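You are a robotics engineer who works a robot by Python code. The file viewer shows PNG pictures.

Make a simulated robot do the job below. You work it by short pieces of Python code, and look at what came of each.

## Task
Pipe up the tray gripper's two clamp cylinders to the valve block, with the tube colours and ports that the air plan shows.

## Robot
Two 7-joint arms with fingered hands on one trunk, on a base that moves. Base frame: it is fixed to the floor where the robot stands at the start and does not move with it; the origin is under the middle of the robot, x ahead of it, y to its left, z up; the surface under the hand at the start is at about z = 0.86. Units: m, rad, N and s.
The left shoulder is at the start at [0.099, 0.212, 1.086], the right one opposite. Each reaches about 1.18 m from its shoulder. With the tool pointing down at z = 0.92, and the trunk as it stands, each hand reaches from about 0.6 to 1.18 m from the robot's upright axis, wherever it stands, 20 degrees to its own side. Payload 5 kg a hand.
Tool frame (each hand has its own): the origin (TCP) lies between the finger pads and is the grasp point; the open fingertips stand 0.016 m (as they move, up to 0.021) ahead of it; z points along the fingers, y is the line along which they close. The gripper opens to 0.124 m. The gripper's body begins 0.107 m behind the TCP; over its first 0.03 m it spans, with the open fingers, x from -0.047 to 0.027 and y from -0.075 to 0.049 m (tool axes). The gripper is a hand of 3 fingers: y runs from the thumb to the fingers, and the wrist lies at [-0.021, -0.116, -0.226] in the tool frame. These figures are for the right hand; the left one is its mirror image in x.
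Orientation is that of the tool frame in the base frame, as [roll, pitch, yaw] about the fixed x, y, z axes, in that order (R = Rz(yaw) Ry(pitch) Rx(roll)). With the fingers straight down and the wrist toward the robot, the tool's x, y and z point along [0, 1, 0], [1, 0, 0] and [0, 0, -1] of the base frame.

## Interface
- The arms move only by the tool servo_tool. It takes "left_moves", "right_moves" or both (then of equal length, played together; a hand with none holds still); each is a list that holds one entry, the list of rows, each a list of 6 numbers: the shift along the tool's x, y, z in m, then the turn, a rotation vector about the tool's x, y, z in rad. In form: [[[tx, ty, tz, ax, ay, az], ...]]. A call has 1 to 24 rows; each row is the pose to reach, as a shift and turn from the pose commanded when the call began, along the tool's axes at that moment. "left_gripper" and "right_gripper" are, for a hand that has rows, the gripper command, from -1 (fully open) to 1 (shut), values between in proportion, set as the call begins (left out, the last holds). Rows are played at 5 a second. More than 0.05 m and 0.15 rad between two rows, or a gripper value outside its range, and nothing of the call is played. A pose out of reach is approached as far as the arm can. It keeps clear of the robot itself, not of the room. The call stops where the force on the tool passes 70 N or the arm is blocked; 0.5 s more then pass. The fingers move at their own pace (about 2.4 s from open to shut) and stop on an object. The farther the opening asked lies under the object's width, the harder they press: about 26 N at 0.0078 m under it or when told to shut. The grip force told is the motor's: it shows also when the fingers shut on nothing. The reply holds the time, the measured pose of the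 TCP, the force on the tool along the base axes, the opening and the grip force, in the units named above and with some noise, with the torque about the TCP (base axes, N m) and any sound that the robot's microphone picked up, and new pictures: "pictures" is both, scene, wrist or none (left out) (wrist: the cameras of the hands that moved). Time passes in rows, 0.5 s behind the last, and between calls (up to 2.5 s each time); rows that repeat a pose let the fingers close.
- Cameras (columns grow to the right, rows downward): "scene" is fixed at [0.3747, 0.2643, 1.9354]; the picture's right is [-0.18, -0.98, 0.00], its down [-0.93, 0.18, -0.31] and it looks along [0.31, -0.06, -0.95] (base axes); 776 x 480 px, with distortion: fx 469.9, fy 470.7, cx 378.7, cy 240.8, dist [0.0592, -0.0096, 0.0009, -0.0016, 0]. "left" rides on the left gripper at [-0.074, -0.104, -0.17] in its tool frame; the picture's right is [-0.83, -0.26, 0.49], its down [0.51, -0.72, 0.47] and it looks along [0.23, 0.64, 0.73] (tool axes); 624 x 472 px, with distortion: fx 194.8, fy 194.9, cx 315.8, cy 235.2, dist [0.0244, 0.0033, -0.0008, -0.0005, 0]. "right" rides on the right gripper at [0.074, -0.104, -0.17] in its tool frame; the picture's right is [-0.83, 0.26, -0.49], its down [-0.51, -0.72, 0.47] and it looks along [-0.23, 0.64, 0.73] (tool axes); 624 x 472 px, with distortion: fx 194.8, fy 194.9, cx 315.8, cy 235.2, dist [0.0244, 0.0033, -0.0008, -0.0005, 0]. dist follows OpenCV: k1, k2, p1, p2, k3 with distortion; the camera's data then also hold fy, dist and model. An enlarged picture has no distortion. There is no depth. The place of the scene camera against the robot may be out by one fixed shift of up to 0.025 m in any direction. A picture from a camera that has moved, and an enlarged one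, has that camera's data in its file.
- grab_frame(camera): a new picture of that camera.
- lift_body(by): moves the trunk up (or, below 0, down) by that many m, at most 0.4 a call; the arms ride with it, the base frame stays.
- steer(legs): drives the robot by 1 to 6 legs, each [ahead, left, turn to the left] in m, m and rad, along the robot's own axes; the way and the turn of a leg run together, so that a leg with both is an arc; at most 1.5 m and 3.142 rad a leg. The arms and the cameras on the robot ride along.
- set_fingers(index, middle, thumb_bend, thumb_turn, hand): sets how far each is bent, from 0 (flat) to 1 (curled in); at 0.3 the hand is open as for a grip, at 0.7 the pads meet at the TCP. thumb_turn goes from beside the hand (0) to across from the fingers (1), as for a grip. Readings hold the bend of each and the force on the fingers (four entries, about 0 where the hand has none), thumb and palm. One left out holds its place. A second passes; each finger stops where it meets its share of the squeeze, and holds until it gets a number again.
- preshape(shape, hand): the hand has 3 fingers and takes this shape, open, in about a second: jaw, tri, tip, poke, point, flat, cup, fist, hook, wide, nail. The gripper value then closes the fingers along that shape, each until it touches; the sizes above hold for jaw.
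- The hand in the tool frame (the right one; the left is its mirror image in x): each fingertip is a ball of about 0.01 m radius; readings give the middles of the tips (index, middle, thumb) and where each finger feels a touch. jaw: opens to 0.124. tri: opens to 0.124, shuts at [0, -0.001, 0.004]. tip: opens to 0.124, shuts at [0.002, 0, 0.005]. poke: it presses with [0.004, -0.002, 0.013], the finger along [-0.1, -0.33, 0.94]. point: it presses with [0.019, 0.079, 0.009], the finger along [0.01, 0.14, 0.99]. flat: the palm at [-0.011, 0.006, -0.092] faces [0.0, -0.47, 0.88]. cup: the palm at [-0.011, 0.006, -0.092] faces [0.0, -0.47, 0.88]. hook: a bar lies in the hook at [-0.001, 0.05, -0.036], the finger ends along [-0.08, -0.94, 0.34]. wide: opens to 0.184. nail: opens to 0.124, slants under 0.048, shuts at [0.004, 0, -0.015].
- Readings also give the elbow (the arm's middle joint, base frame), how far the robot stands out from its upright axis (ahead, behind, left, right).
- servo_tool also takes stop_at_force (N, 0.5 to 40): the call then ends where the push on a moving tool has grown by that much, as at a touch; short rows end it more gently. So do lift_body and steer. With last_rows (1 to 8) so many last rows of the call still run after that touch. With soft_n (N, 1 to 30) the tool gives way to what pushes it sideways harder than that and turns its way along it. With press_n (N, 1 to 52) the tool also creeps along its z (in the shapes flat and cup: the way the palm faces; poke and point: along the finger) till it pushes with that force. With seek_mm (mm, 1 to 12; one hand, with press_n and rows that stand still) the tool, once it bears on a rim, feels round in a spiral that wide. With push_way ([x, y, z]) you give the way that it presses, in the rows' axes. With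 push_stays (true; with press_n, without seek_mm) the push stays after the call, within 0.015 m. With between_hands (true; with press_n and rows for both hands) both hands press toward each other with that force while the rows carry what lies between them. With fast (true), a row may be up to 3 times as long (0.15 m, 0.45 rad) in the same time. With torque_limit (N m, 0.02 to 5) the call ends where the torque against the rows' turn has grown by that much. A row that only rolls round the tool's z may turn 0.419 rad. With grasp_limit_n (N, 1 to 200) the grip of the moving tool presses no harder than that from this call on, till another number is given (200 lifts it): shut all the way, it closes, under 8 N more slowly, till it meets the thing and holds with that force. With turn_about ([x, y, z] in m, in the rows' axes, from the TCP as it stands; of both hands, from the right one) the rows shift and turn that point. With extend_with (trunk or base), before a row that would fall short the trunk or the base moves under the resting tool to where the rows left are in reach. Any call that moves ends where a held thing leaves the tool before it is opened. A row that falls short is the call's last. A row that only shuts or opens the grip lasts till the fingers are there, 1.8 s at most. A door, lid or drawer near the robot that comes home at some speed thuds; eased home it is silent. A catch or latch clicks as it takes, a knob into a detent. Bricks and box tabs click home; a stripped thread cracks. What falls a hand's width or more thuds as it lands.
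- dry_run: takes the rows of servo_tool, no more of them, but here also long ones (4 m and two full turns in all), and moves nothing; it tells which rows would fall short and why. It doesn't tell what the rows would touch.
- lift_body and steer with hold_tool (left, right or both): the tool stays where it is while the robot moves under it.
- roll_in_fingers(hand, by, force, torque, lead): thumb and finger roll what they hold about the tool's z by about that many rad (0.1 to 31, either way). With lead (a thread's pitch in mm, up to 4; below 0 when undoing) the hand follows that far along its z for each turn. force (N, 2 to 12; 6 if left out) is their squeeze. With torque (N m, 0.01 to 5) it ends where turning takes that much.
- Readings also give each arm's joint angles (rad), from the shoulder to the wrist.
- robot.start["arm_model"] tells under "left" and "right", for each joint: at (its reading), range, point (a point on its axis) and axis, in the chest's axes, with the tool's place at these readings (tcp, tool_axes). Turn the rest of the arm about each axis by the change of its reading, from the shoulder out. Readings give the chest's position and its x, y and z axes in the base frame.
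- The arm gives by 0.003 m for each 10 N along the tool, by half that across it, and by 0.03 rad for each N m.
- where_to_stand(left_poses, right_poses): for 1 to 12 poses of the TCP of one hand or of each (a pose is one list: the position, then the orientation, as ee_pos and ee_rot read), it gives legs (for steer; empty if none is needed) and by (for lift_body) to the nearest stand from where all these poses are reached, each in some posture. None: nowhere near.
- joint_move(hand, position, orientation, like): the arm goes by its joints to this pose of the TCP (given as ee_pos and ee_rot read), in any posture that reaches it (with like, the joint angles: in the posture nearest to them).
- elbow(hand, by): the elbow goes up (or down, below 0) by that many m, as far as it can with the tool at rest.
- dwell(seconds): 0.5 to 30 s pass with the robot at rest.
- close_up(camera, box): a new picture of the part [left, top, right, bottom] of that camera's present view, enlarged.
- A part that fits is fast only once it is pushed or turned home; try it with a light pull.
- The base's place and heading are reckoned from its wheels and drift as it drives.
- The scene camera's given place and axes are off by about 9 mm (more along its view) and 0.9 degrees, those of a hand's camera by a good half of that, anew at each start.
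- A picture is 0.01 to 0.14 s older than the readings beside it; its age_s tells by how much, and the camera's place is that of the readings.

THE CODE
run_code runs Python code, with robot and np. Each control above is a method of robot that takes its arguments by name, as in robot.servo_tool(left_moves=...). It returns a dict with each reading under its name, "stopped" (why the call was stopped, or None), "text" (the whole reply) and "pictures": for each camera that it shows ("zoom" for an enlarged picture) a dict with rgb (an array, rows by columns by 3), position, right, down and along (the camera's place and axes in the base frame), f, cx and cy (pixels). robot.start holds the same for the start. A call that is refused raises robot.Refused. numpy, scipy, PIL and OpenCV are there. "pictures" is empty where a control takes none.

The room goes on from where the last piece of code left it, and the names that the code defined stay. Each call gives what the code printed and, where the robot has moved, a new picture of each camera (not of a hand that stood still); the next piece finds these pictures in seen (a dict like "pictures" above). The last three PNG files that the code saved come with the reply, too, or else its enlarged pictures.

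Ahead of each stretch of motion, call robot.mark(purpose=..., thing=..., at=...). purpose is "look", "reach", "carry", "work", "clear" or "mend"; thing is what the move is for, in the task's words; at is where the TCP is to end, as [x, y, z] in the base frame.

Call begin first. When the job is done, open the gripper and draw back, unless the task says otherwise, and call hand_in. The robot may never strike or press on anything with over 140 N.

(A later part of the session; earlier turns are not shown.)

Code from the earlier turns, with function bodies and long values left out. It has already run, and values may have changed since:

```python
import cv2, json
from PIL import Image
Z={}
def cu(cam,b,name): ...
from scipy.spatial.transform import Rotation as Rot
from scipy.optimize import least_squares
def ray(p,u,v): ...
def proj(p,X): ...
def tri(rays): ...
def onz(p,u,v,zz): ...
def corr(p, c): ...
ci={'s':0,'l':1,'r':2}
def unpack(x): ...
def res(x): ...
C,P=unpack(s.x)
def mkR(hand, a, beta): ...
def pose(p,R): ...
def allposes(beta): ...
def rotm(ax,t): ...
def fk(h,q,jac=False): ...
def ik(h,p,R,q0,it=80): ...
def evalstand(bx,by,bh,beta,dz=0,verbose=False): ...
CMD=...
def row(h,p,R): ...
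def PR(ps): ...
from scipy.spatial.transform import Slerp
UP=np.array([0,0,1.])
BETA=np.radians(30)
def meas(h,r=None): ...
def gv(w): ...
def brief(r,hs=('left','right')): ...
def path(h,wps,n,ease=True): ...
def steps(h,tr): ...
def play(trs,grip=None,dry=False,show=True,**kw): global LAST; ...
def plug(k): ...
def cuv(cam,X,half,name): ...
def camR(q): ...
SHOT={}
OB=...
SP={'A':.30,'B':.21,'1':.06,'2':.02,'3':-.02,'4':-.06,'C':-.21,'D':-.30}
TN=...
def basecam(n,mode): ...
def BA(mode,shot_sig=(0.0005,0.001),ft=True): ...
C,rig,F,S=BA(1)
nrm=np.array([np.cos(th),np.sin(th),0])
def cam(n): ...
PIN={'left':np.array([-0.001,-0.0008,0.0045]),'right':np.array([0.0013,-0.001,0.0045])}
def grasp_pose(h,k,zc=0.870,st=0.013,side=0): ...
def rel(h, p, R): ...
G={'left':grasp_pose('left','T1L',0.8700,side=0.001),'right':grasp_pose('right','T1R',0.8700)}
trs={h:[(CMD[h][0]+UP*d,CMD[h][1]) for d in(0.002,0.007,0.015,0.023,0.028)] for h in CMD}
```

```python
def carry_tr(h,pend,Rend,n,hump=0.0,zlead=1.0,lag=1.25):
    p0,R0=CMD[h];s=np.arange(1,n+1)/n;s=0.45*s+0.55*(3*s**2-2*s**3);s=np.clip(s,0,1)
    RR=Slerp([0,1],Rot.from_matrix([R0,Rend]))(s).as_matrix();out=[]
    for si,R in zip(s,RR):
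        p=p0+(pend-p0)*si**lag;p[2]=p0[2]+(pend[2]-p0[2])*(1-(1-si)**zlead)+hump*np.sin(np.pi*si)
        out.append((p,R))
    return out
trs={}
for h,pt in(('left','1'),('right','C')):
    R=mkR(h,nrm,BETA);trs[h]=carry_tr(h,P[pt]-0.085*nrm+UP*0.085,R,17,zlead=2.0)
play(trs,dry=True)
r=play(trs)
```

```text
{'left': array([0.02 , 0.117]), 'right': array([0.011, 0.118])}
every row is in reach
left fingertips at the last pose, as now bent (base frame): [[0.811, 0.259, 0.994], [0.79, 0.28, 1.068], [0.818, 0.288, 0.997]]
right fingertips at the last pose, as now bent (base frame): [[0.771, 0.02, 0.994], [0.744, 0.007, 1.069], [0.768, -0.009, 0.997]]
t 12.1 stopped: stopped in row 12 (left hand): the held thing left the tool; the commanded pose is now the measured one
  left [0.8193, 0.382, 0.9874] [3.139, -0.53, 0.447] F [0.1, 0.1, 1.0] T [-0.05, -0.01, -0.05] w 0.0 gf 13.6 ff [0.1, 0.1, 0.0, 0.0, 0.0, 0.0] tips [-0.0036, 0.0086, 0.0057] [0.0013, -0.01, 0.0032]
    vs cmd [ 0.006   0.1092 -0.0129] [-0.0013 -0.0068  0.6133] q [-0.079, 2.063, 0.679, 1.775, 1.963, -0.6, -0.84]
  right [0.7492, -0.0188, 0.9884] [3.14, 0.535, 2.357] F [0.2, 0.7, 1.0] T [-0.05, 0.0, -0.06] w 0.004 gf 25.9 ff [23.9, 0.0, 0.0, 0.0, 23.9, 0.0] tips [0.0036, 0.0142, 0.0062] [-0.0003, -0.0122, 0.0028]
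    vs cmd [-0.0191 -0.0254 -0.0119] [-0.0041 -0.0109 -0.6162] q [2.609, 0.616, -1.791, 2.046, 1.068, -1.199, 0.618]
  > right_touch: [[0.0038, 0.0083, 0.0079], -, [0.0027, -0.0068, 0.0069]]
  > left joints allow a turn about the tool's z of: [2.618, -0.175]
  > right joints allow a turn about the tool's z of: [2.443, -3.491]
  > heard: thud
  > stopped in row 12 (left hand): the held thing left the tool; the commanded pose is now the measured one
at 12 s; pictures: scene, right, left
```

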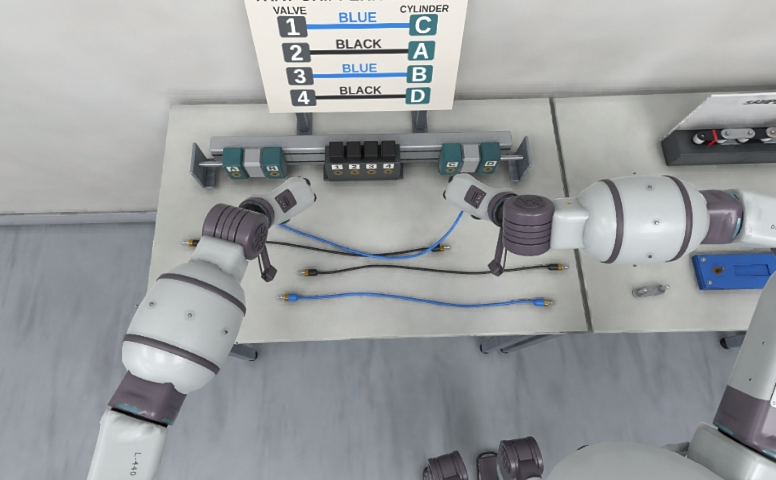

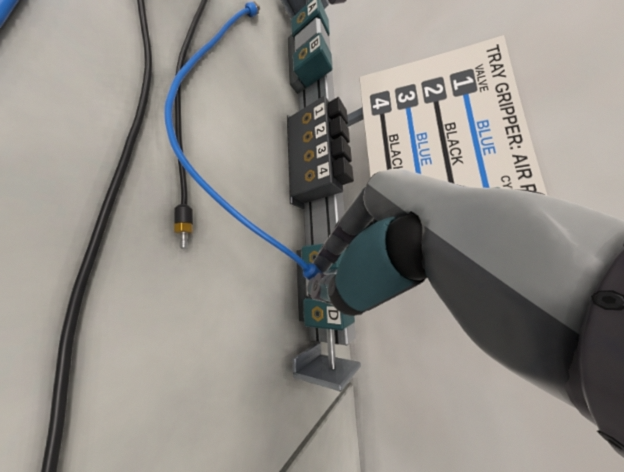

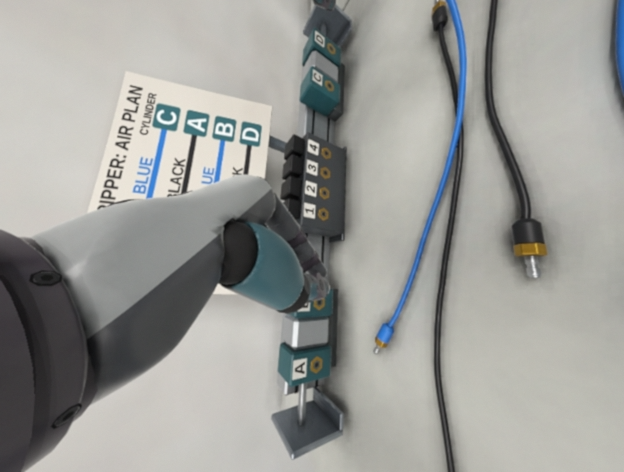

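```python
cu('right',[265,245,345,305],'r6p');cu('left',[335,295,435,370],'l6p');cu('left',[280,235,380,310],'l6f')
```

```text
at 14 s; pictures: r6p.png, l6p.png, l6f.png
```

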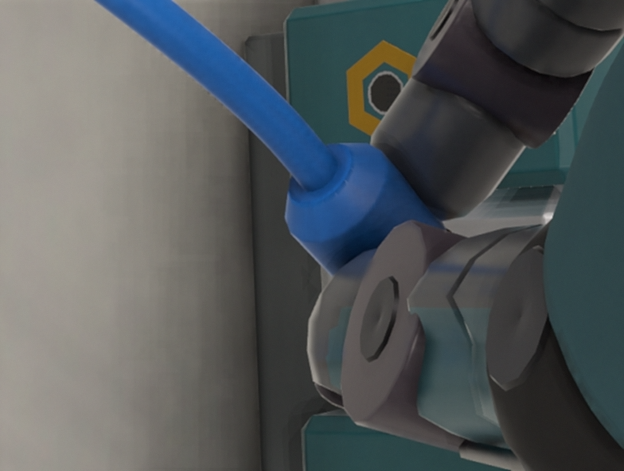

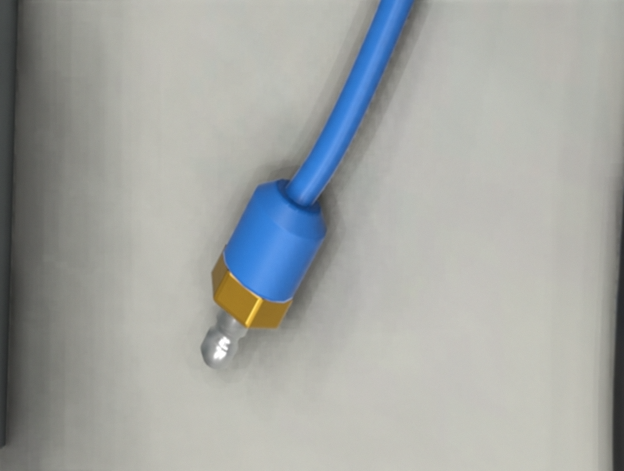

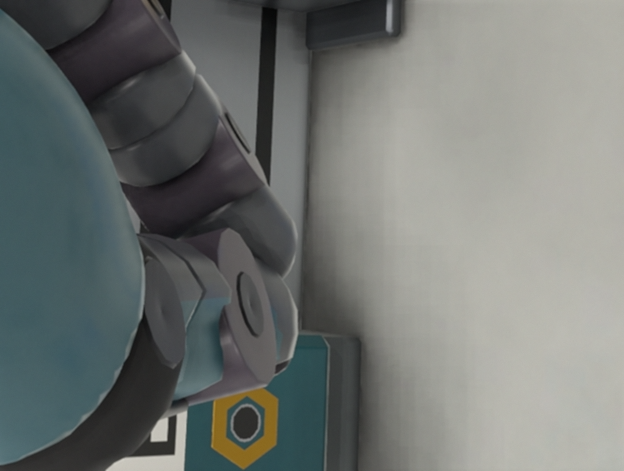

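```python
def toolcam(n,h):
    # zoom picture n expressed in the tool frame (fixed mount + fitted correction)
    q=dict(Z[n]);q['position']=TN[h][0].copy();q['right'],q['down'],q['along']=TN[h][1].T
    return corr(q,C[ci[h[0]]])
def ony(q,u,v,y):
    o,d=ray(q,u,v);return o+d*(y-o[1])/d[1]
for n,h,u,v,y in[('r3p','right',336,210,-0.0005),('r4p','right',331,205,0.001),('r5p','right',322,205,0.0005),('r6p','right',318,177,0.0008),('l3p','left',296,236,-0.001),('l4p','left',298,240,-0.001),('l5p','left',303,243,-0.0005)]:
    print(n,ony(toolcam(n,h),u,v,y))
def circ(c,a,r,n=40):
    e1=np.cross(a,[0.3,0.9,0.1]);e1/=np.linalg.norm(e1);e2=np.cross(a,e1);t=np.linspace(0,2*np.pi,n)
    return c+r*(np.outer(np.cos(t),e1)+np.outer(np.sin(t),e2))
PROF=[(0,0.003),(0,0.0052),(0.0045,0.00825),(0.0225,0.00825),(0.0305,0.00825),(0.0305,0.0037),(0.0435,0.0037),(0.0472,0.001)]
def draw_plug(img,q,b,a,col=(255,0,0),sc=1):
    for s_,r_ in PROF:
        pp=proj(q,circ(b+s_*a,a,r_));cv2.polylines(img,[((pp+0.5)*sc*16-8).astype(np.int32)],False,col,1,cv2.LINE_AA,4)
def overlay(n,q,b,a,out,sc=2):
    img=cv2.resize(np.ascontiguousarray(Z[n]['rgb']),None,fx=sc,fy=sc,interpolation=cv2.INTER_CUBIC);draw_plug(img,q,b,a,sc=sc);Image.fromarray(img).save(out)
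q=toolcam('r6p','right')
def sil(q,b,a,u,v):
    o,d=ray(q,u,v);nn=np.cross(d,a);nn/=np.linalg.norm(nn);return abs((o-b)@nn)
def ax(h,pit,yaw):
    sg=-1 if h=='right' else 1
    return np.array([sg*np.cos(pit)*np.cos(yaw),np.sin(yaw),np.sin(pit)*np.cos(yaw)])
def fitplug(n,h,bk,sils,ymid,extra=None):
    q=toolcam(n,h)
    def f(x):
        b=x[:3];a=ax(h,x[3],x[4])
        r=list((proj(q,b)[0]-bk)/2)+[(sil(q,b,a,u,v)-0.00825)/0.0002 for u,v in sils]+[((b+0.013*a)[1]-ymid)/0.0004,x[4]/0.03,(x[3]-BETA)/0.3]
        return r+(extra(b,a) if extra else [])
    s=least_squares(f,[0.013*(1 if h=='right' else -1),0,0.002,BETA,0]);b=s.x[:3];a=ax(h,*s.x[3:])
    print('bk',b,'pitch,yaw',np.degrees(s.x[3:]),'tip',b+0.0472*a,'res',np.round(s.fun,1));return b,a
b,a=fitplug('r6p','right',(318,177),[(292,233),(331,275),(381,151),(441,224)],0.0008)
overlay('r6p',q,b,a,'o1.png')
b5,a5=fitplug('r5p','right',(322,205),[(305,253),(335,285),(376,186),(425,240)],0.0005)
overlay('r5p',toolcam('r5p','right'),b5,a5,'o2.png')
```

```text
r3p [ 0.0162 -0.0005  0.0008]
r4p [0.0167 0.001  0.0027]
r5p [0.018  0.0005 0.0033]
r6p [0.0184 0.0008 0.0045]
l3p [-0.014  -0.001   0.0031]
l4p [-0.0136 -0.001   0.0046]
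l5p [-0.0134 -0.0005  0.0071]
bk [0.0183 0.0011 0.0041] pitch,yaw [29.1463 -0.1362] tip [-0.0229  0.001   0.0271] res [ 1.2 -1.1 -1.4 -1.2 -0.3 -0.9  0.6 -0.1 -0. ]
bk [0.018  0.0006 0.0026] pitch,yaw [26.2377 -0.1733] tip [-0.0244  0.0005  0.0235] res [ 1.  -1.  -1.3  0.1 -0.1 -0.2  0.2 -0.1 -0.2]
at 14 s; pictures: o1.png, o2.png
```

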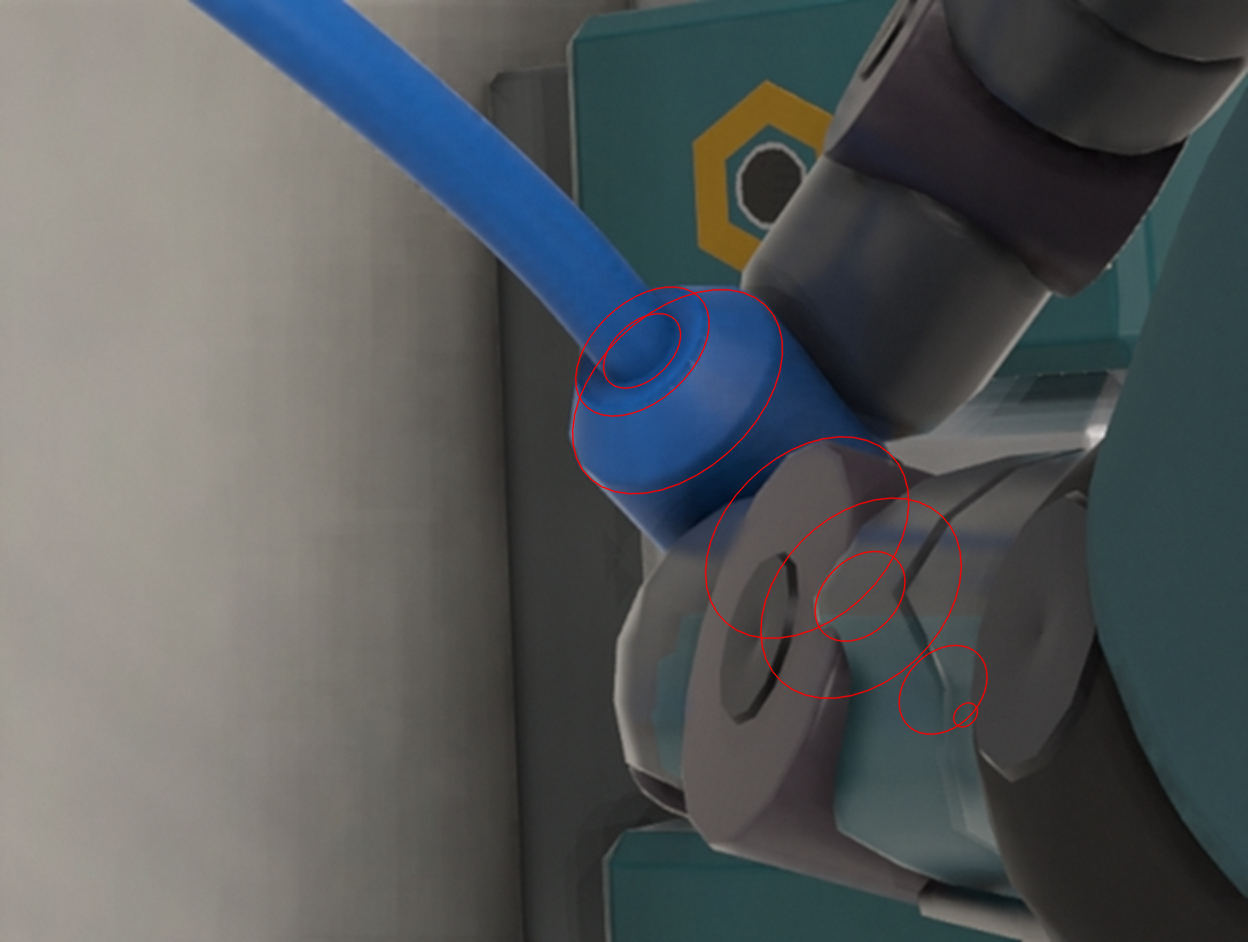

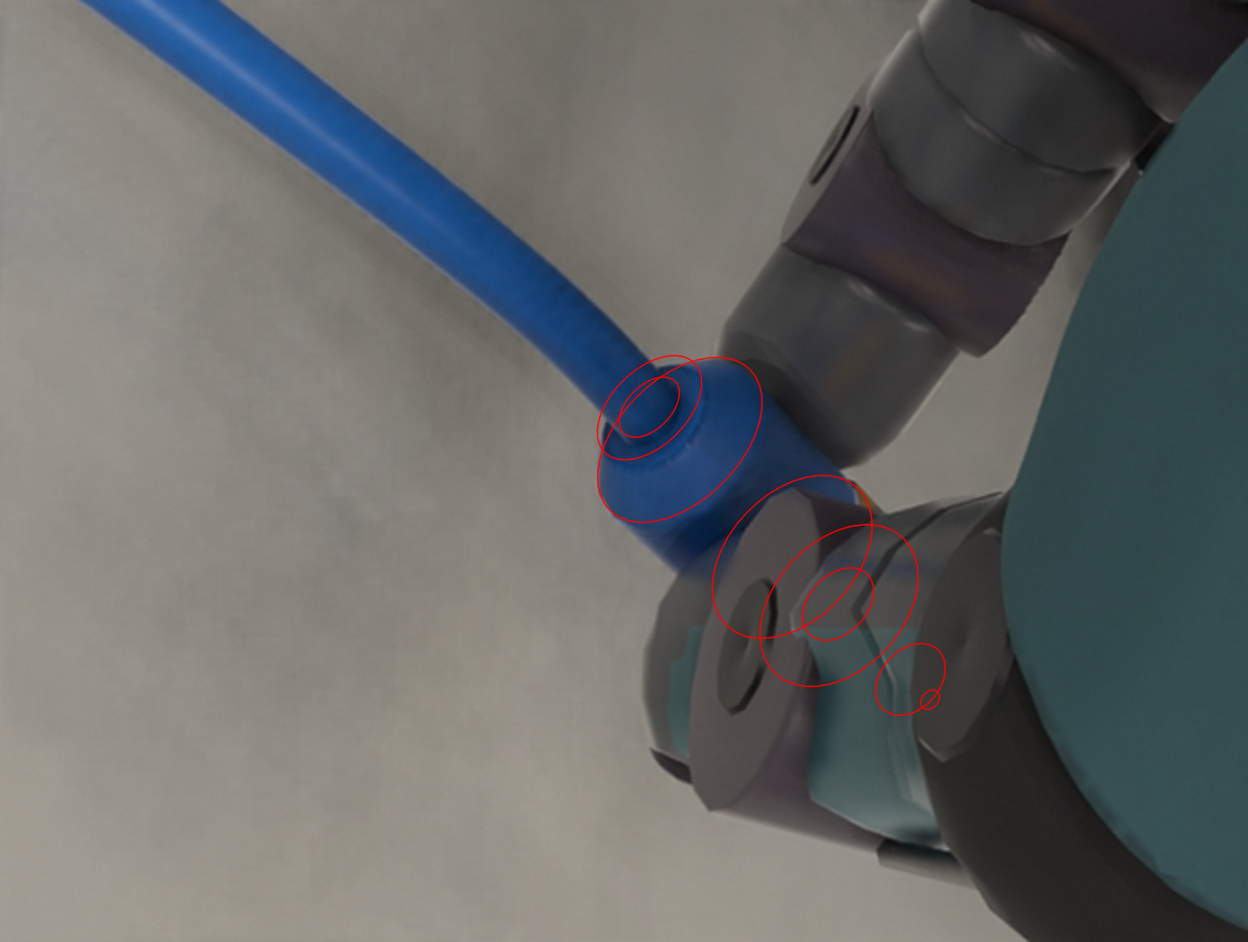

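```python
def align(h,b,a,tipw,Rnom=None):
    # tool pose that puts the held plug (b,a in tool axes) along the port axis with its tip at tipw
    R=mkR(h,nrm,BETA) if Rnom is None else Rnom
    aw=R@a;k=np.cross(aw,nrm);R=Rot.from_rotvec(k/np.linalg.norm(k)*np.arcsin(np.linalg.norm(k))).as_matrix()@R if np.linalg.norm(k)>1e-6 else R
    return tipw-R@(b+0.0472*a),R
HB={'right':(b,a)}
p,R=align('right',b,a,P['C']-0.009*nrm)
robot.mark(purpose='carry',thing='blue tube plug to cylinder port C',at=list(map(float,p)))
tr=path('right',[(p-0.012*nrm+UP*0.008,R),(p,R)],12)
r=play({'right':tr})
cu('right',[275,245,355,305],'r7p')
cuv('left',P['C']-0.015*nrm,45,'l7C')
```

```text
t 16.0 stopped: stopped in row 7 (right hand): the held thing left the tool; the commanded pose is now the measured one
  right [0.758, -0.0045, 0.9747] [3.141, 0.521, 2.607] F [0.0, -0.1, 0.2] T [0.02, -0.03, -0.01] w 0.0 gf 11.0 ff [0.1, 0.0, 0.0, 0.0, 0.1, 0.0] tips [0.0038, 0.0081, 0.0057] [-0.0002, -0.0101, 0.0043]
    vs cmd [-0.0523 -0.0029  0.0469] [-0.0038 -0.0118 -0.3691] q [2.58, 0.656, -1.785, 2.025, 1.131, -1.002, 0.36]
  > right joints allow a turn about the tool's z of: [2.443, -3.316]
  > stopped in row 7 (right hand): the held thing left the tool; the commanded pose is now the measured one
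at 17 s; pictures: scene, right, r7p.png, l7C.png
```

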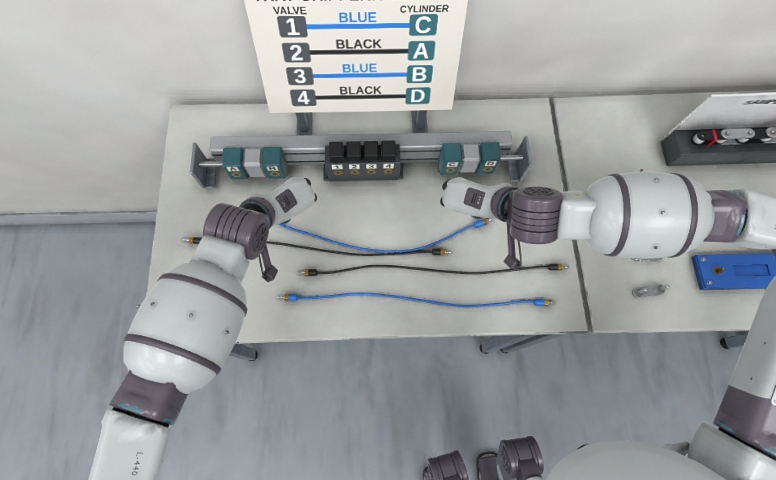

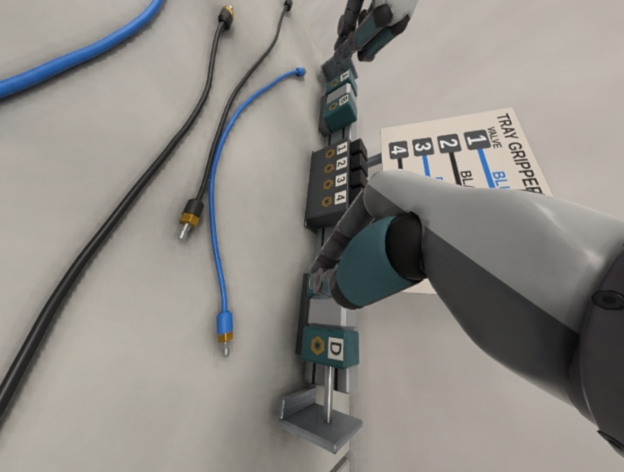

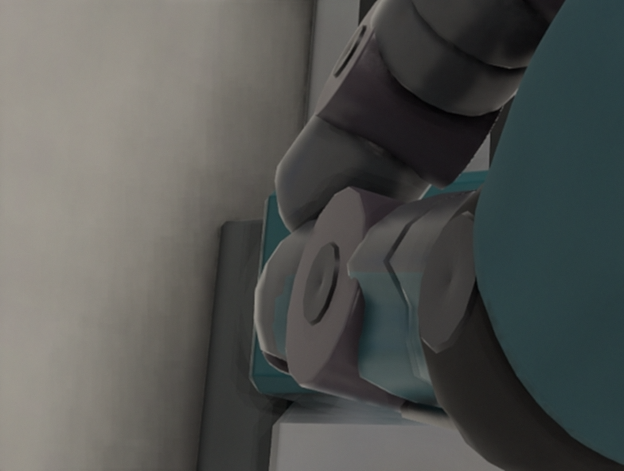

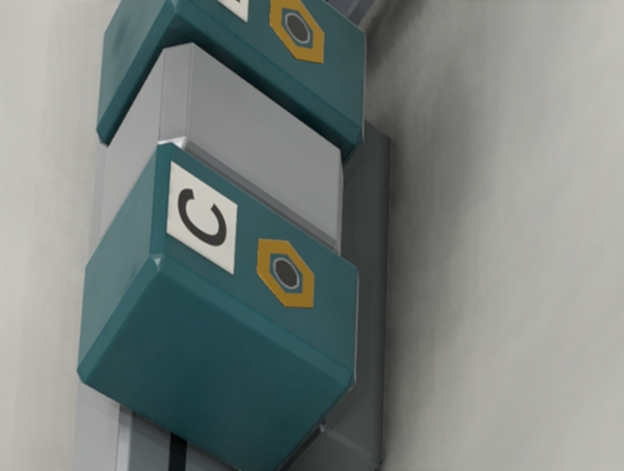

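```python
robot.mark(purpose='mend',thing='blue tube, both plugs',at=[0.81,0.46,0.875])
r1=robot.preshape(shape='nail',hand='left')
r2=robot.preshape(shape='nail',hand='right');LAST=r2;brief(r2)
print(r2['left_bend'],r2['right_bend'],r2['left_fingertips'],r2['right_fingertips'])
cu('scene',[170,180,340,290],'s8L');cu('scene',[390,180,560,290],'s8R')
```

```text
t 18.6 stopped: None
  left [0.8182, 0.3814, 0.9878] [-3.141, -0.531, 0.447] F [-0.6, 1.3, -1.1] T [0.0, -0.02, 0.04] w 0.1165 gf 0.1 ff [0.0, 0.0, 0.0, 0.0, 0.0, 0.1] tips [0.0003, 0.0686, 0.0047] [0.0002, -0.0726, 0.0018]
    vs cmd [-0.0011 -0.0006  0.0004] [0.0029 0.0003 0.0016] q [-0.073, 2.061, 0.679, 1.775, 1.962, -0.602, -0.836]
  right [0.7581, -0.0046, 0.9746] [-3.139, 0.521, 2.608] F [-1.0, -0.3, 0.1] T [-0.04, 0.0, 0.0] w 0.1114 gf 0.1 ff [0.0, 0.0, 0.0, 0.0, 0.1, 0.0] tips [0.0011, 0.0645, 0.0054] [-0.0002, -0.0658, 0.0046]
    vs cmd [ 0.0001 -0.0001 -0.0001] [-0.0024  0.0014 -0.0006] q [2.58, 0.654, -1.785, 2.025, 1.131, -1.004, 0.361]
[0.31, 0.93, 0.33, 0.97] [0.33, 0.93, 0.35, 0.98] [[0.0003, 0.0686, 0.0047], [0.0122, -0.0038, -0.057], [0.0002, -0.0726, 0.0018]] [[0.0011, 0.0645, 0.0054], [-0.0126, -0.0052, -0.0574], [-0.0002, -0.0658, 0.0046]]
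at 20 s; pictures: scene, right, left, s8L.png, s8R.png
```

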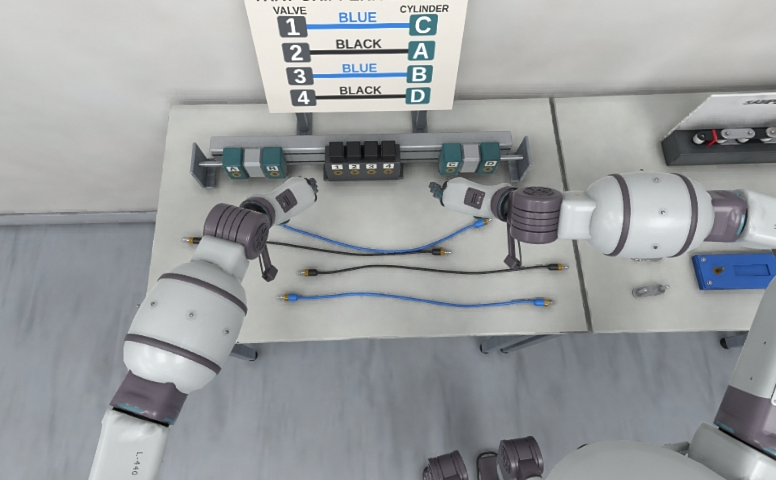

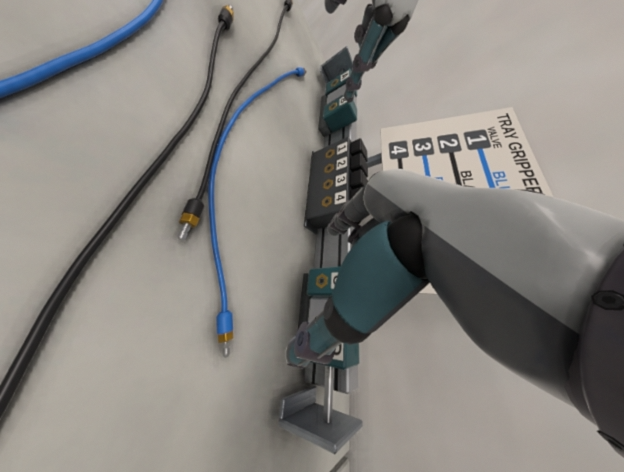

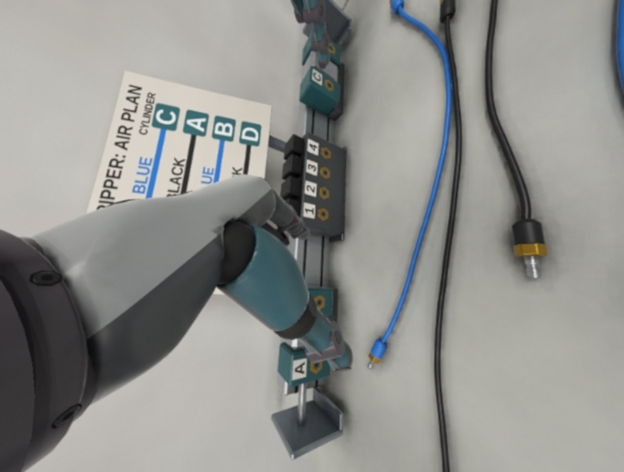

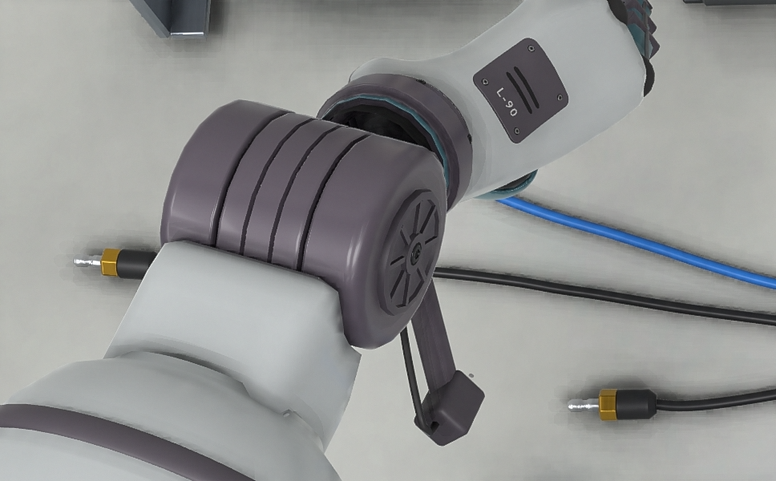

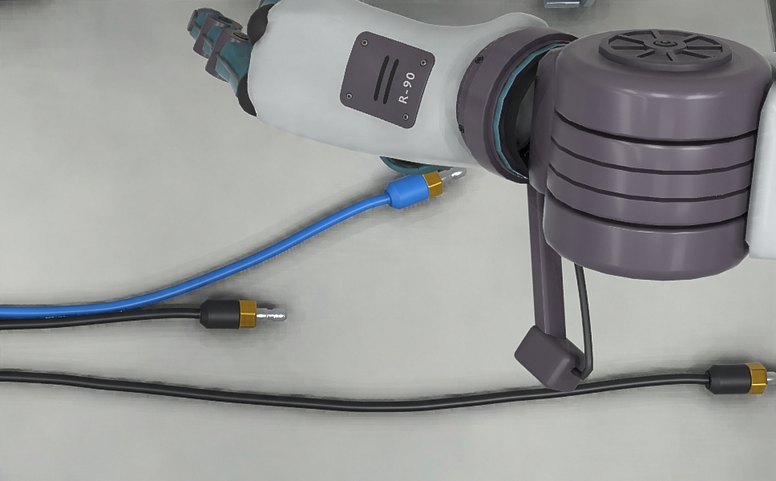

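```python
def shot(cam_,box,name):
    cu(cam_,box,name);SHOT[name]=(cam_,name,None if cam_=='scene' else meas(cam_));return name
SHOT['s8L']=SHOT['s8R']=('scene','s',None)
shot('left',[335,315,425,383],'l8p');shot('right',[180,295,270,363],'r8p');shot('left',[290,130,410,230],'l8V')
```

```text
at 23 s; pictures: l8p.png, r8p.png, l8V.png
```

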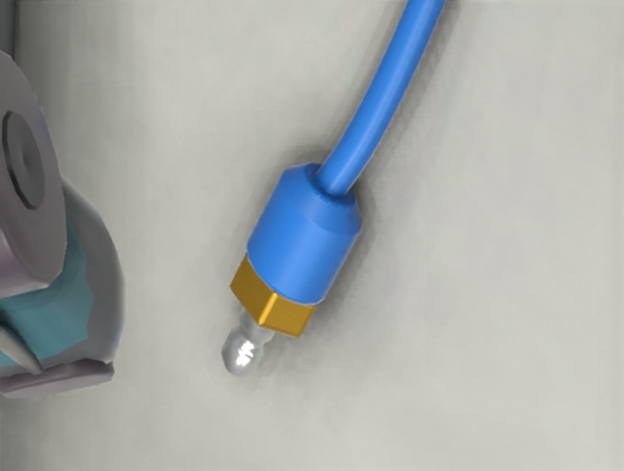

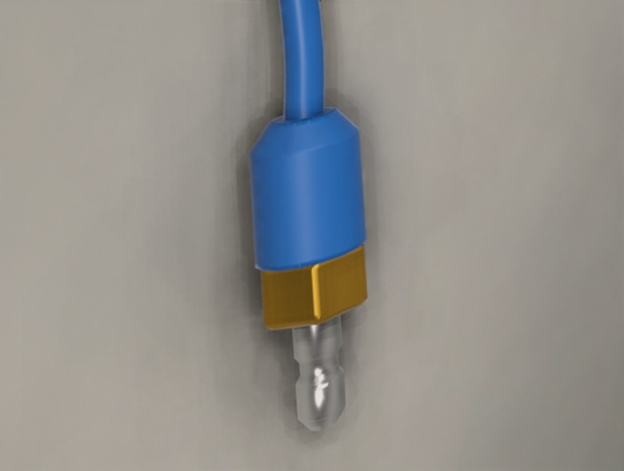

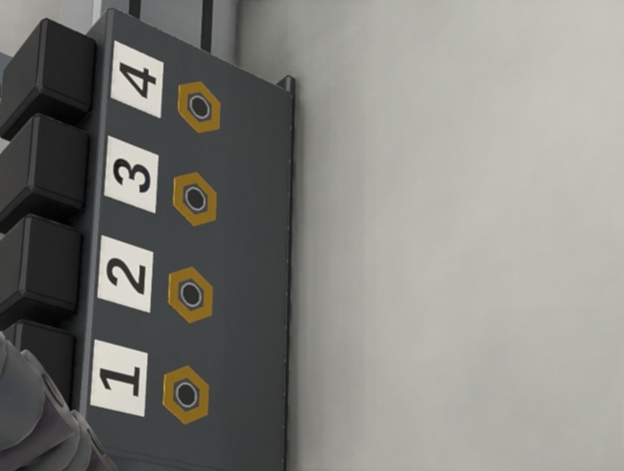

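```python
SHOT['l7C']=('left','l8V',meas('left'))
OB+=[('4','l8V',199,107,1),('3','l8V',195,199,1),('2','l8V',191,295,1),('1','l8V',186,394,1),('C','l7C',286,273,1.5),('D','l7C',297,27,1.5)]
C,rig,F,S=BA(1);
for k in SP:P[k]=F[k]
th=rig[3];nrm=np.array([np.cos(th),np.sin(th),0]);uu=np.array([-np.sin(th),np.cos(th),0])
ZT=0.8685
def setplug(k,n,bk,ball):
    q=cam(n);b=onz(q,*bk,ZT);t=onz(q,*ball,ZT);L=np.linalg.norm(t-b);a=(t-b)/L;m=(b+t)/2
    P[k+'_bk']=m-0.022*a;P[k+'_tip']=m+0.0252*a;print(k,n,P[k+'_bk'],round(L,4),round(np.degrees(np.arctan2(a[1],a[0])),1))
setplug('T1R','s8R',(388,195),(460,174))
setplug('T1L','l8p',(332,185),(242,354));setplug('T1R','r8p',(304,124),(321,402))
def gpose(h,k,zc,st,pin,beta,side=0):
    b,a=plug(k);R=mkR(h,a,beta);g=b+st*a+side*R[:,1];g[2]=zc
    return g-R@np.array(pin),R
trs={}
for h,k in(('left','T1L'),('right','T1R')):
    p,R=gpose(h,k,0.91,0.013,[0.003 if h=='right' else -0.003,0,-0.008],BETA);trs[h]=path(h,[(p,R)],9)
play(trs,dry=True)
robot.mark(purpose='mend',thing='blue tube, both plugs',at=list(map(float,trs['left'][-1][0]-UP*0.04)))
r=play(trs,grip={'left':gv(0.027),'right':gv(0.027)});print(r['left_bend'])
shot('left',[265,210,405,316],'l9p');shot('right',[230,210,370,316],'r9p')
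```

```text
mode 1 cost 19.45 max 1.69 rig [ 0.887   0.1993  0.9153 -0.1673] sd [0.0005 0.0005 0.0005 0.0016 0.0009] zt,Lb,Lt [0.8684 0.0267 0.0472]
[[-0.0077 -0.0055  0.002   0.0027  0.0119  0.008 ]
 [-0.0012 -0.0004  0.0012 -0.0002 -0.0043  0.0031]
 [-0.0007  0.0019  0.0039 -0.0018 -0.0084 -0.0004]]
T1R s8R [ 0.7209 -0.0422  0.8685] 0.0427 -84.2
T1L l8p [0.8432 0.4584 0.8685] 0.0442 49.3
T1R r8p [ 0.7202 -0.0419  0.8685] 0.0426 -79.4
{'left': array([0.018, 0.059]), 'right': array([0.014, 0.12 ])}
every row is in reach
left fingertips at the last pose, as now bent (base frame): [[0.909, 0.429, 0.901], [0.841, 0.462, 0.96], [0.801, 0.521, 0.903]]
right fingertips at the last pose, as now bent (base frame): [[0.793, -0.051, 0.902], [0.715, -0.046, 0.961], [0.652, -0.075, 0.903]]
t 27.2 stopped: None
  left [0.8557, 0.4731, 0.9038] [-3.136, -0.525, 0.856] F [-0.9, 0.1, -0.3] T [0.01, -0.05, 0.01] w 0.0274 gf 0.2 ff [0.0, 0.0, 0.1, 0.0, 0.1, 0.0] tips [-0.0048, 0.0213, -0.0148] [-0.0028, -0.0249, -0.0175]
    vs cmd [-0.0003 -0.0001 -0.0008] [ 0.0042  0.0027 -0.0014] q [-0.089, 2.176, 0.426, 1.698, 1.525, -0.412, -0.154]
  right [0.7249, -0.0623, 0.9072] [3.142, 0.523, 1.75] F [-0.6, -0.3, 0.5] T [0.01, -0.02, 0.01] w 0.0276 gf 0.1 ff [0.0, 0.0, 0.1, 0.0, 0.1, 0.0] tips [0.0054, 0.0221, -0.0148] [0.0022, -0.0255, -0.0171]
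    vs cmd [ 0.0011 -0.0012  0.0026] [ 0.0005  0.0005 -0.0053] q [2.517, 0.511, -1.852, 2.046, 1.0, -1.625, 1.185]
  > left joints allow a turn about the tool's z of: [0.0, 0.0]
  > right joints allow a turn about the tool's z of: [1.92, -4.014]
[0.72, 0.93, 0.5, 1.0]
at 27 s; pictures: scene, right, left, l9p.png, r9p.png
```

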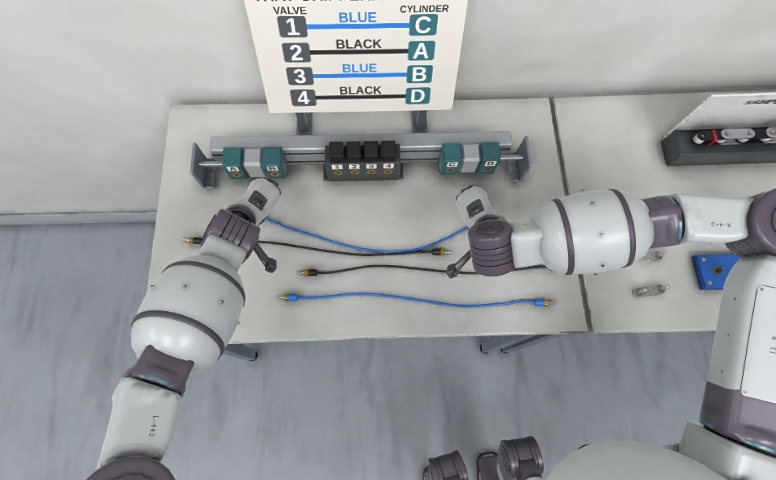

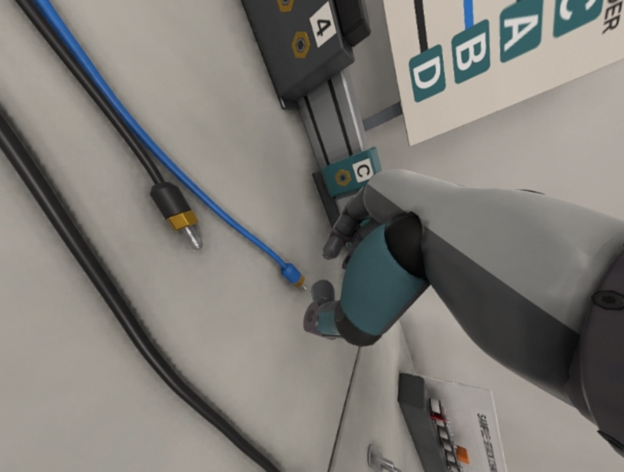

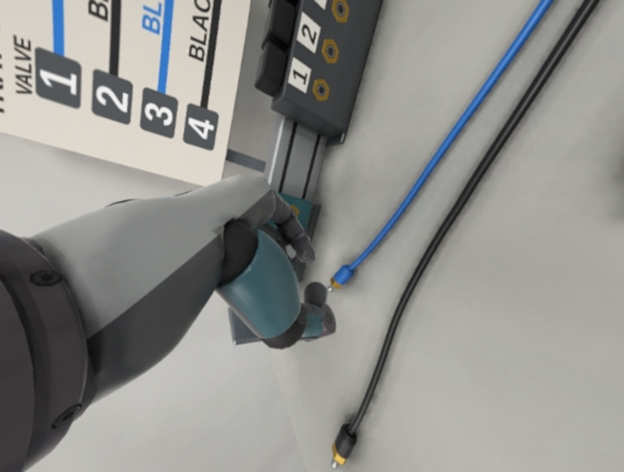

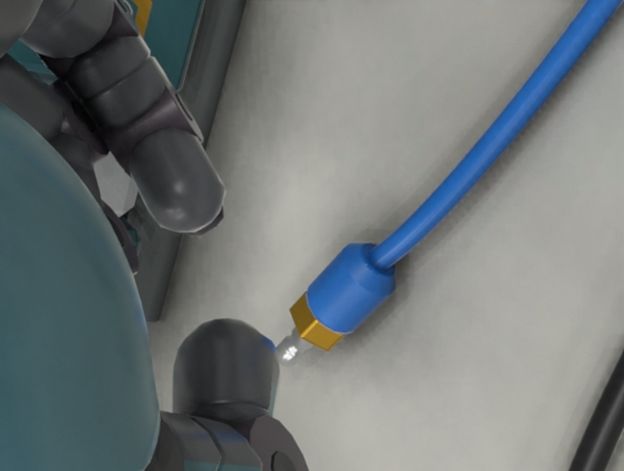

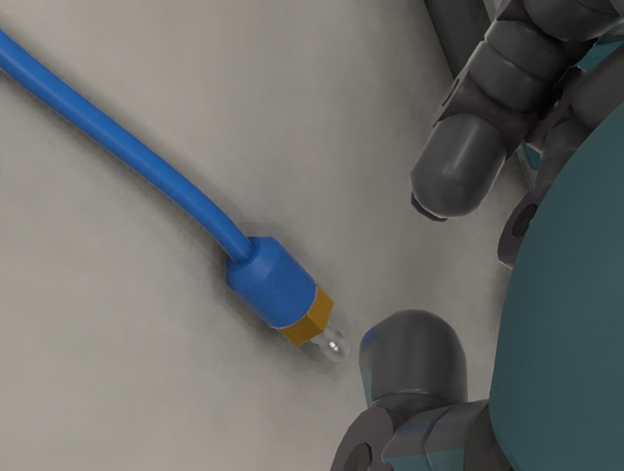

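```python
def onx(q,u,v,x):
    o,d=ray(q,u,v);return o+d*(x-o[0])/d[0]
q=toolcam('r9p','right')
print('idx ball',proj(q,np.array(LAST['right_fingertips'][0])),'thumb ball',proj(q,np.array(LAST['right_fingertips'][2])),'mid',proj(q,np.array(LAST['right_fingertips'][1])))
for x in(0.011,0.013,0.015,0.017):
    print(x,'idx DIP',onx(q,455,97,x+0.001),'thumb IP',onx(q,355,460,x),'idx nail',onx(q,412,203,x-0.004),onx(q,443,220,x-0.013))
q=toolcam('r2p','right')
for x in(0.011,0.013,0.015):
    print('tip shape',x,'idx DIP',onx(q,429,24,x+0.001),'thumb IP',onx(q,349,361,x))
setplug('T1L','l9p',(380,259),(287,353));setplug('T1R','r9p',(243,252),(338,349))
shot('right',[285,190,385,350],'r9f')
```

```text
idx ball [[446.4788 178.6393]] thumb ball [[413.4417 364.6617]] mid [[617.8347 244.6342]]
0.011 idx DIP [ 0.012   0.0402 -0.0212] thumb IP [ 0.011  -0.0498 -0.0228] idx nail [ 0.007   0.02   -0.0024] [-0.002   0.0199 -0.0029]
0.013 idx DIP [ 0.014   0.0355 -0.026 ] thumb IP [ 0.013  -0.0515 -0.0275] idx nail [ 0.009   0.0162 -0.0075] [ 0.      0.0166 -0.0073]
0.015 idx DIP [ 0.016   0.0308 -0.0308] thumb IP [ 0.015  -0.0532 -0.0322] idx nail [ 0.011   0.0125 -0.0125] [ 0.002   0.0134 -0.0117]
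0.017 idx DIP [ 0.018   0.0261 -0.0356] thumb IP [ 0.017  -0.0549 -0.0368] idx nail [ 0.013   0.0088 -0.0175] [ 0.004   0.0101 -0.0161]
tip shape 0.011 idx DIP [ 0.012   0.0369 -0.0091] thumb IP [ 0.011  -0.0361 -0.0175]
tip shape 0.013 idx DIP [ 0.014   0.0323 -0.0143] thumb IP [ 0.013  -0.0382 -0.0224]
tip shape 0.015 idx DIP [ 0.016   0.0277 -0.0195] thumb IP [ 0.015  -0.0404 -0.0272]
T1L l9p [0.8429 0.4586 0.8685] 0.045 48.8
T1R r9p [ 0.7226 -0.0452  0.8685] 0.0462 -79.6
at 27 s; pictures: r9f.png
```

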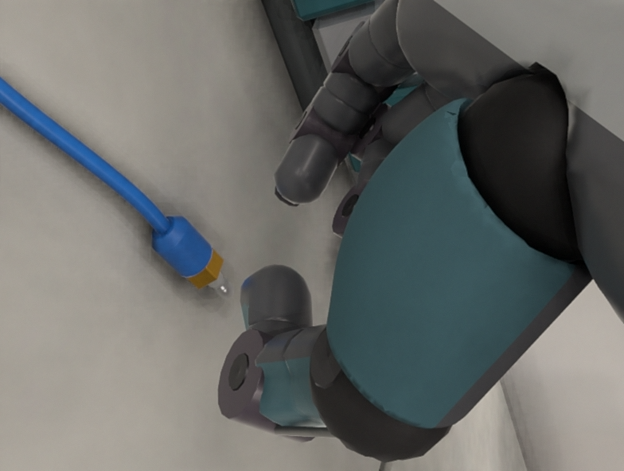

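```python
q=toolcam('r9p','right')
for x in(-0.004,-0.007,-0.010):
    print(x,'mid joint',onx(q,523,222,x),'low corner',onx(q,505,262,x))
# block dimensions from the ports' plane
def onface(q,u,v,off=0):
    o,d=ray(q,u,v);t=((rig[:3]+off*nrm-o)@nrm)/(d@nrm);X=o+t*d-rig[:3];return np.array([X@uu,X[2]])
print('valve top corner',onface(cam('l8V'),113,10),'bottom',onface(cam('l8V'),290,90))
print('cyl C top',onface(cam('r2C'),402,78),onface(cam('r2C'),475,255))
print('hex',[onface(cam('r2C'),u,v) for u,v in[(247,194),(299,200),(321,243),(295,281),(245,273),(222,231)]],'hole',[onface(cam('r2C'),u,v) for u,v in[(254,237),(288,237),(271,220),(271,254)]])
shot('scene',[425,165,535,245],'s9R')
```

```text
-0.004 mid joint [-0.004   0.0044 -0.0372] low corner [-0.004  -0.004  -0.0334]
-0.007 mid joint [-0.007   0.0086 -0.0321] low corner [-0.007  -0.0001 -0.0281]
-0.01 mid joint [-0.01    0.0128 -0.027 ] low corner [-0.01    0.0037 -0.0229]
valve top corner [-0.0847  0.0414] bottom [-0.0867 -0.0463]
cyl C top [-0.19    0.0422] [-0.2299  0.0408]
hex [array([-0.1991,  0.0003]), array([-0.2046,  0.0106]), array([-0.2154,  0.0102]), array([-0.2218, -0.0002]), array([-0.2158, -0.0105]), array([-0.2047, -0.0099])] hole [array([-0.2086, -0.0036]), array([-0.2114,  0.0038]), array([-0.2065,  0.0023]), array([-0.2137, -0.002 ])]
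at 27 s; pictures: s9R.png
```

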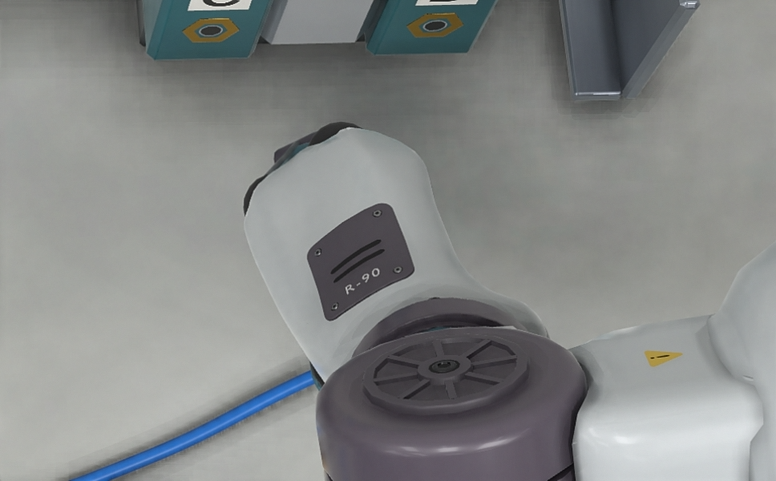

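```python
BETA=np.radians(42)
PN={'left':np.array([-0.0038,-0.0018,-0.016]),'right':np.array([0.0038,-0.0017,-0.016])}
def mkR2(h,a,beta,roll):
    # roll>0 lifts the index side, lowers the thumb side
    R=mkR(h,a,beta);y=R[:,1];k=np.cross(y,UP);return Rot.from_rotvec(k*roll).as_matrix()@R
def gpose(h,k,zc,st=0.013,beta=None,roll=np.radians(3),side=0):
    b,a=plug(k);R=mkR2(h,a,beta or BETA,roll);g=b+st*a+side*R[:,1];g[2]=zc
    return g-R@PN[h],R
trs={}
for h,k,pt in(('left','T1L','1'),('right','T1R','C')):
    p,R=gpose(h,k,0.8735,st=0.0115);G[h]=(p,R);p=p-0.5*(meas(h)[0]-CMD[h][0])
    trs[h]=path(h,[(p+UP*0.018,R),(p,R)],7)
    R2=mkR2(h,nrm,BETA,0);p2=P[pt]-0.0175*nrm-R2@PN[h]
    print(h,robot.dry_run(**{h+'_moves':[[row(h,p,R),row(h,p+UP*0.05,R),row(h,p2-0.04*nrm,R2),row(h,p2,R2)]]})['text'][:100])
r=play(trs)
trs={h:[CMD[h]]*3 for h in CMD}
r=play(trs,press_n=3)
shot('left',[275,240,375,316],'l10p');shot('right',[260,240,360,316],'r10p')
```

```text
left every row is in reach
left fingertips at the last pose, as now bent (base frame): [[0.876, 0.239, 0.
right every row is in reach
right fingertips at the last pose, as now bent (base frame): [[0.838, 0.017, 0
t 29.2 stopped: None
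  left [0.8597, 0.4764, 0.8643] [3.075, -0.731, 0.903] F [0.3, 0.4, 0.1] T [-0.01, -0.01, 0.01] w 0.0269 gf 0.0 ff [0.0, 0.0, 0.0, 0.1, 0.1, 0.0] tips [-0.0041, 0.0242, -0.0149] [-0.0027, -0.0241, -0.0166]
    vs cmd [-0.0016  0.0004 -0.0003] [0.0011 0.0027 0.0065] q [-0.255, 2.063, 0.569, 1.799, 0.733, -0.471, 0.382]
  right [0.7264, -0.0704, 0.8646] [3.074, 0.73, 1.704] F [0.2, -0.3, -0.4] T [-0.02, 0.0, -0.01] w 0.0278 gf 0.1 ff [0.0, 0.0, 0.0, 0.0, 0.0, 0.1] tips [0.0056, 0.0237, -0.0156] [0.0032, -0.0241, -0.0168]
    vs cmd [-0.0023 -0.0015  0.0017] [ 0.0015  0.0023 -0.0031] q [2.491, 0.408, -1.983, 2.037, 0.864, -1.735, 1.23]
  > left joints allow a turn about the tool's z of: [0.175, -2.793]
  > right joints allow a turn about the tool's z of: [1.745, -4.014]
t 30.1 stopped: None
  left [0.8611, 0.4768, 0.8628] [3.075, -0.731, 0.9] F [0.6, -0.8, 2.0] T [0.04, 0.05, 0.03] w 0.0272 gf 0.1 ff [0.0, 0.1, 0.1, 0.0, 1.8, 0.0] tips [-0.0041, 0.0242, -0.0149] [-0.0022, -0.0242, -0.017]
    vs cmd [-0.0002  0.0008 -0.0018] [0.0011 0.0027 0.0035] q [-0.258, 2.065, 0.569, 1.794, 0.733, -0.466, 0.382]
  right [0.7271, -0.0725, 0.862] [3.074, 0.73, 1.704] F [0.2, 1.2, 3.8] T [0.03, 0.05, -0.02] w 0.0279 gf 0.0 ff [0.4, 0.0, 0.0, 0.0, 3.1, 0.1] tips [0.0056, 0.0237, -0.0156] [0.0023, -0.024, -0.0168]
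    vs cmd [-0.0016 -0.0036 -0.0009] [ 0.0015  0.0023 -0.0031] q [2.487, 0.412, -1.984, 2.037, 0.859, -1.733, 1.229]
  > left_mean force: [-0.36, 0.06, 1.25]
  > left_touch: [-, -, [-0.0103, -0.0165, -0.0072]]
  > right_mean force: [-0.17, 0.42, 1.1]
  > right_touch: [-, -, [0.0097, -0.0175, -0.0074]]
  > left joints allow a turn about the tool's z of: [0.175, -2.793]
  > right joints allow a turn about the tool's z of: [1.745, -4.014]
at 30 s; pictures: scene, right, left, l10p.png, r10p.png
```

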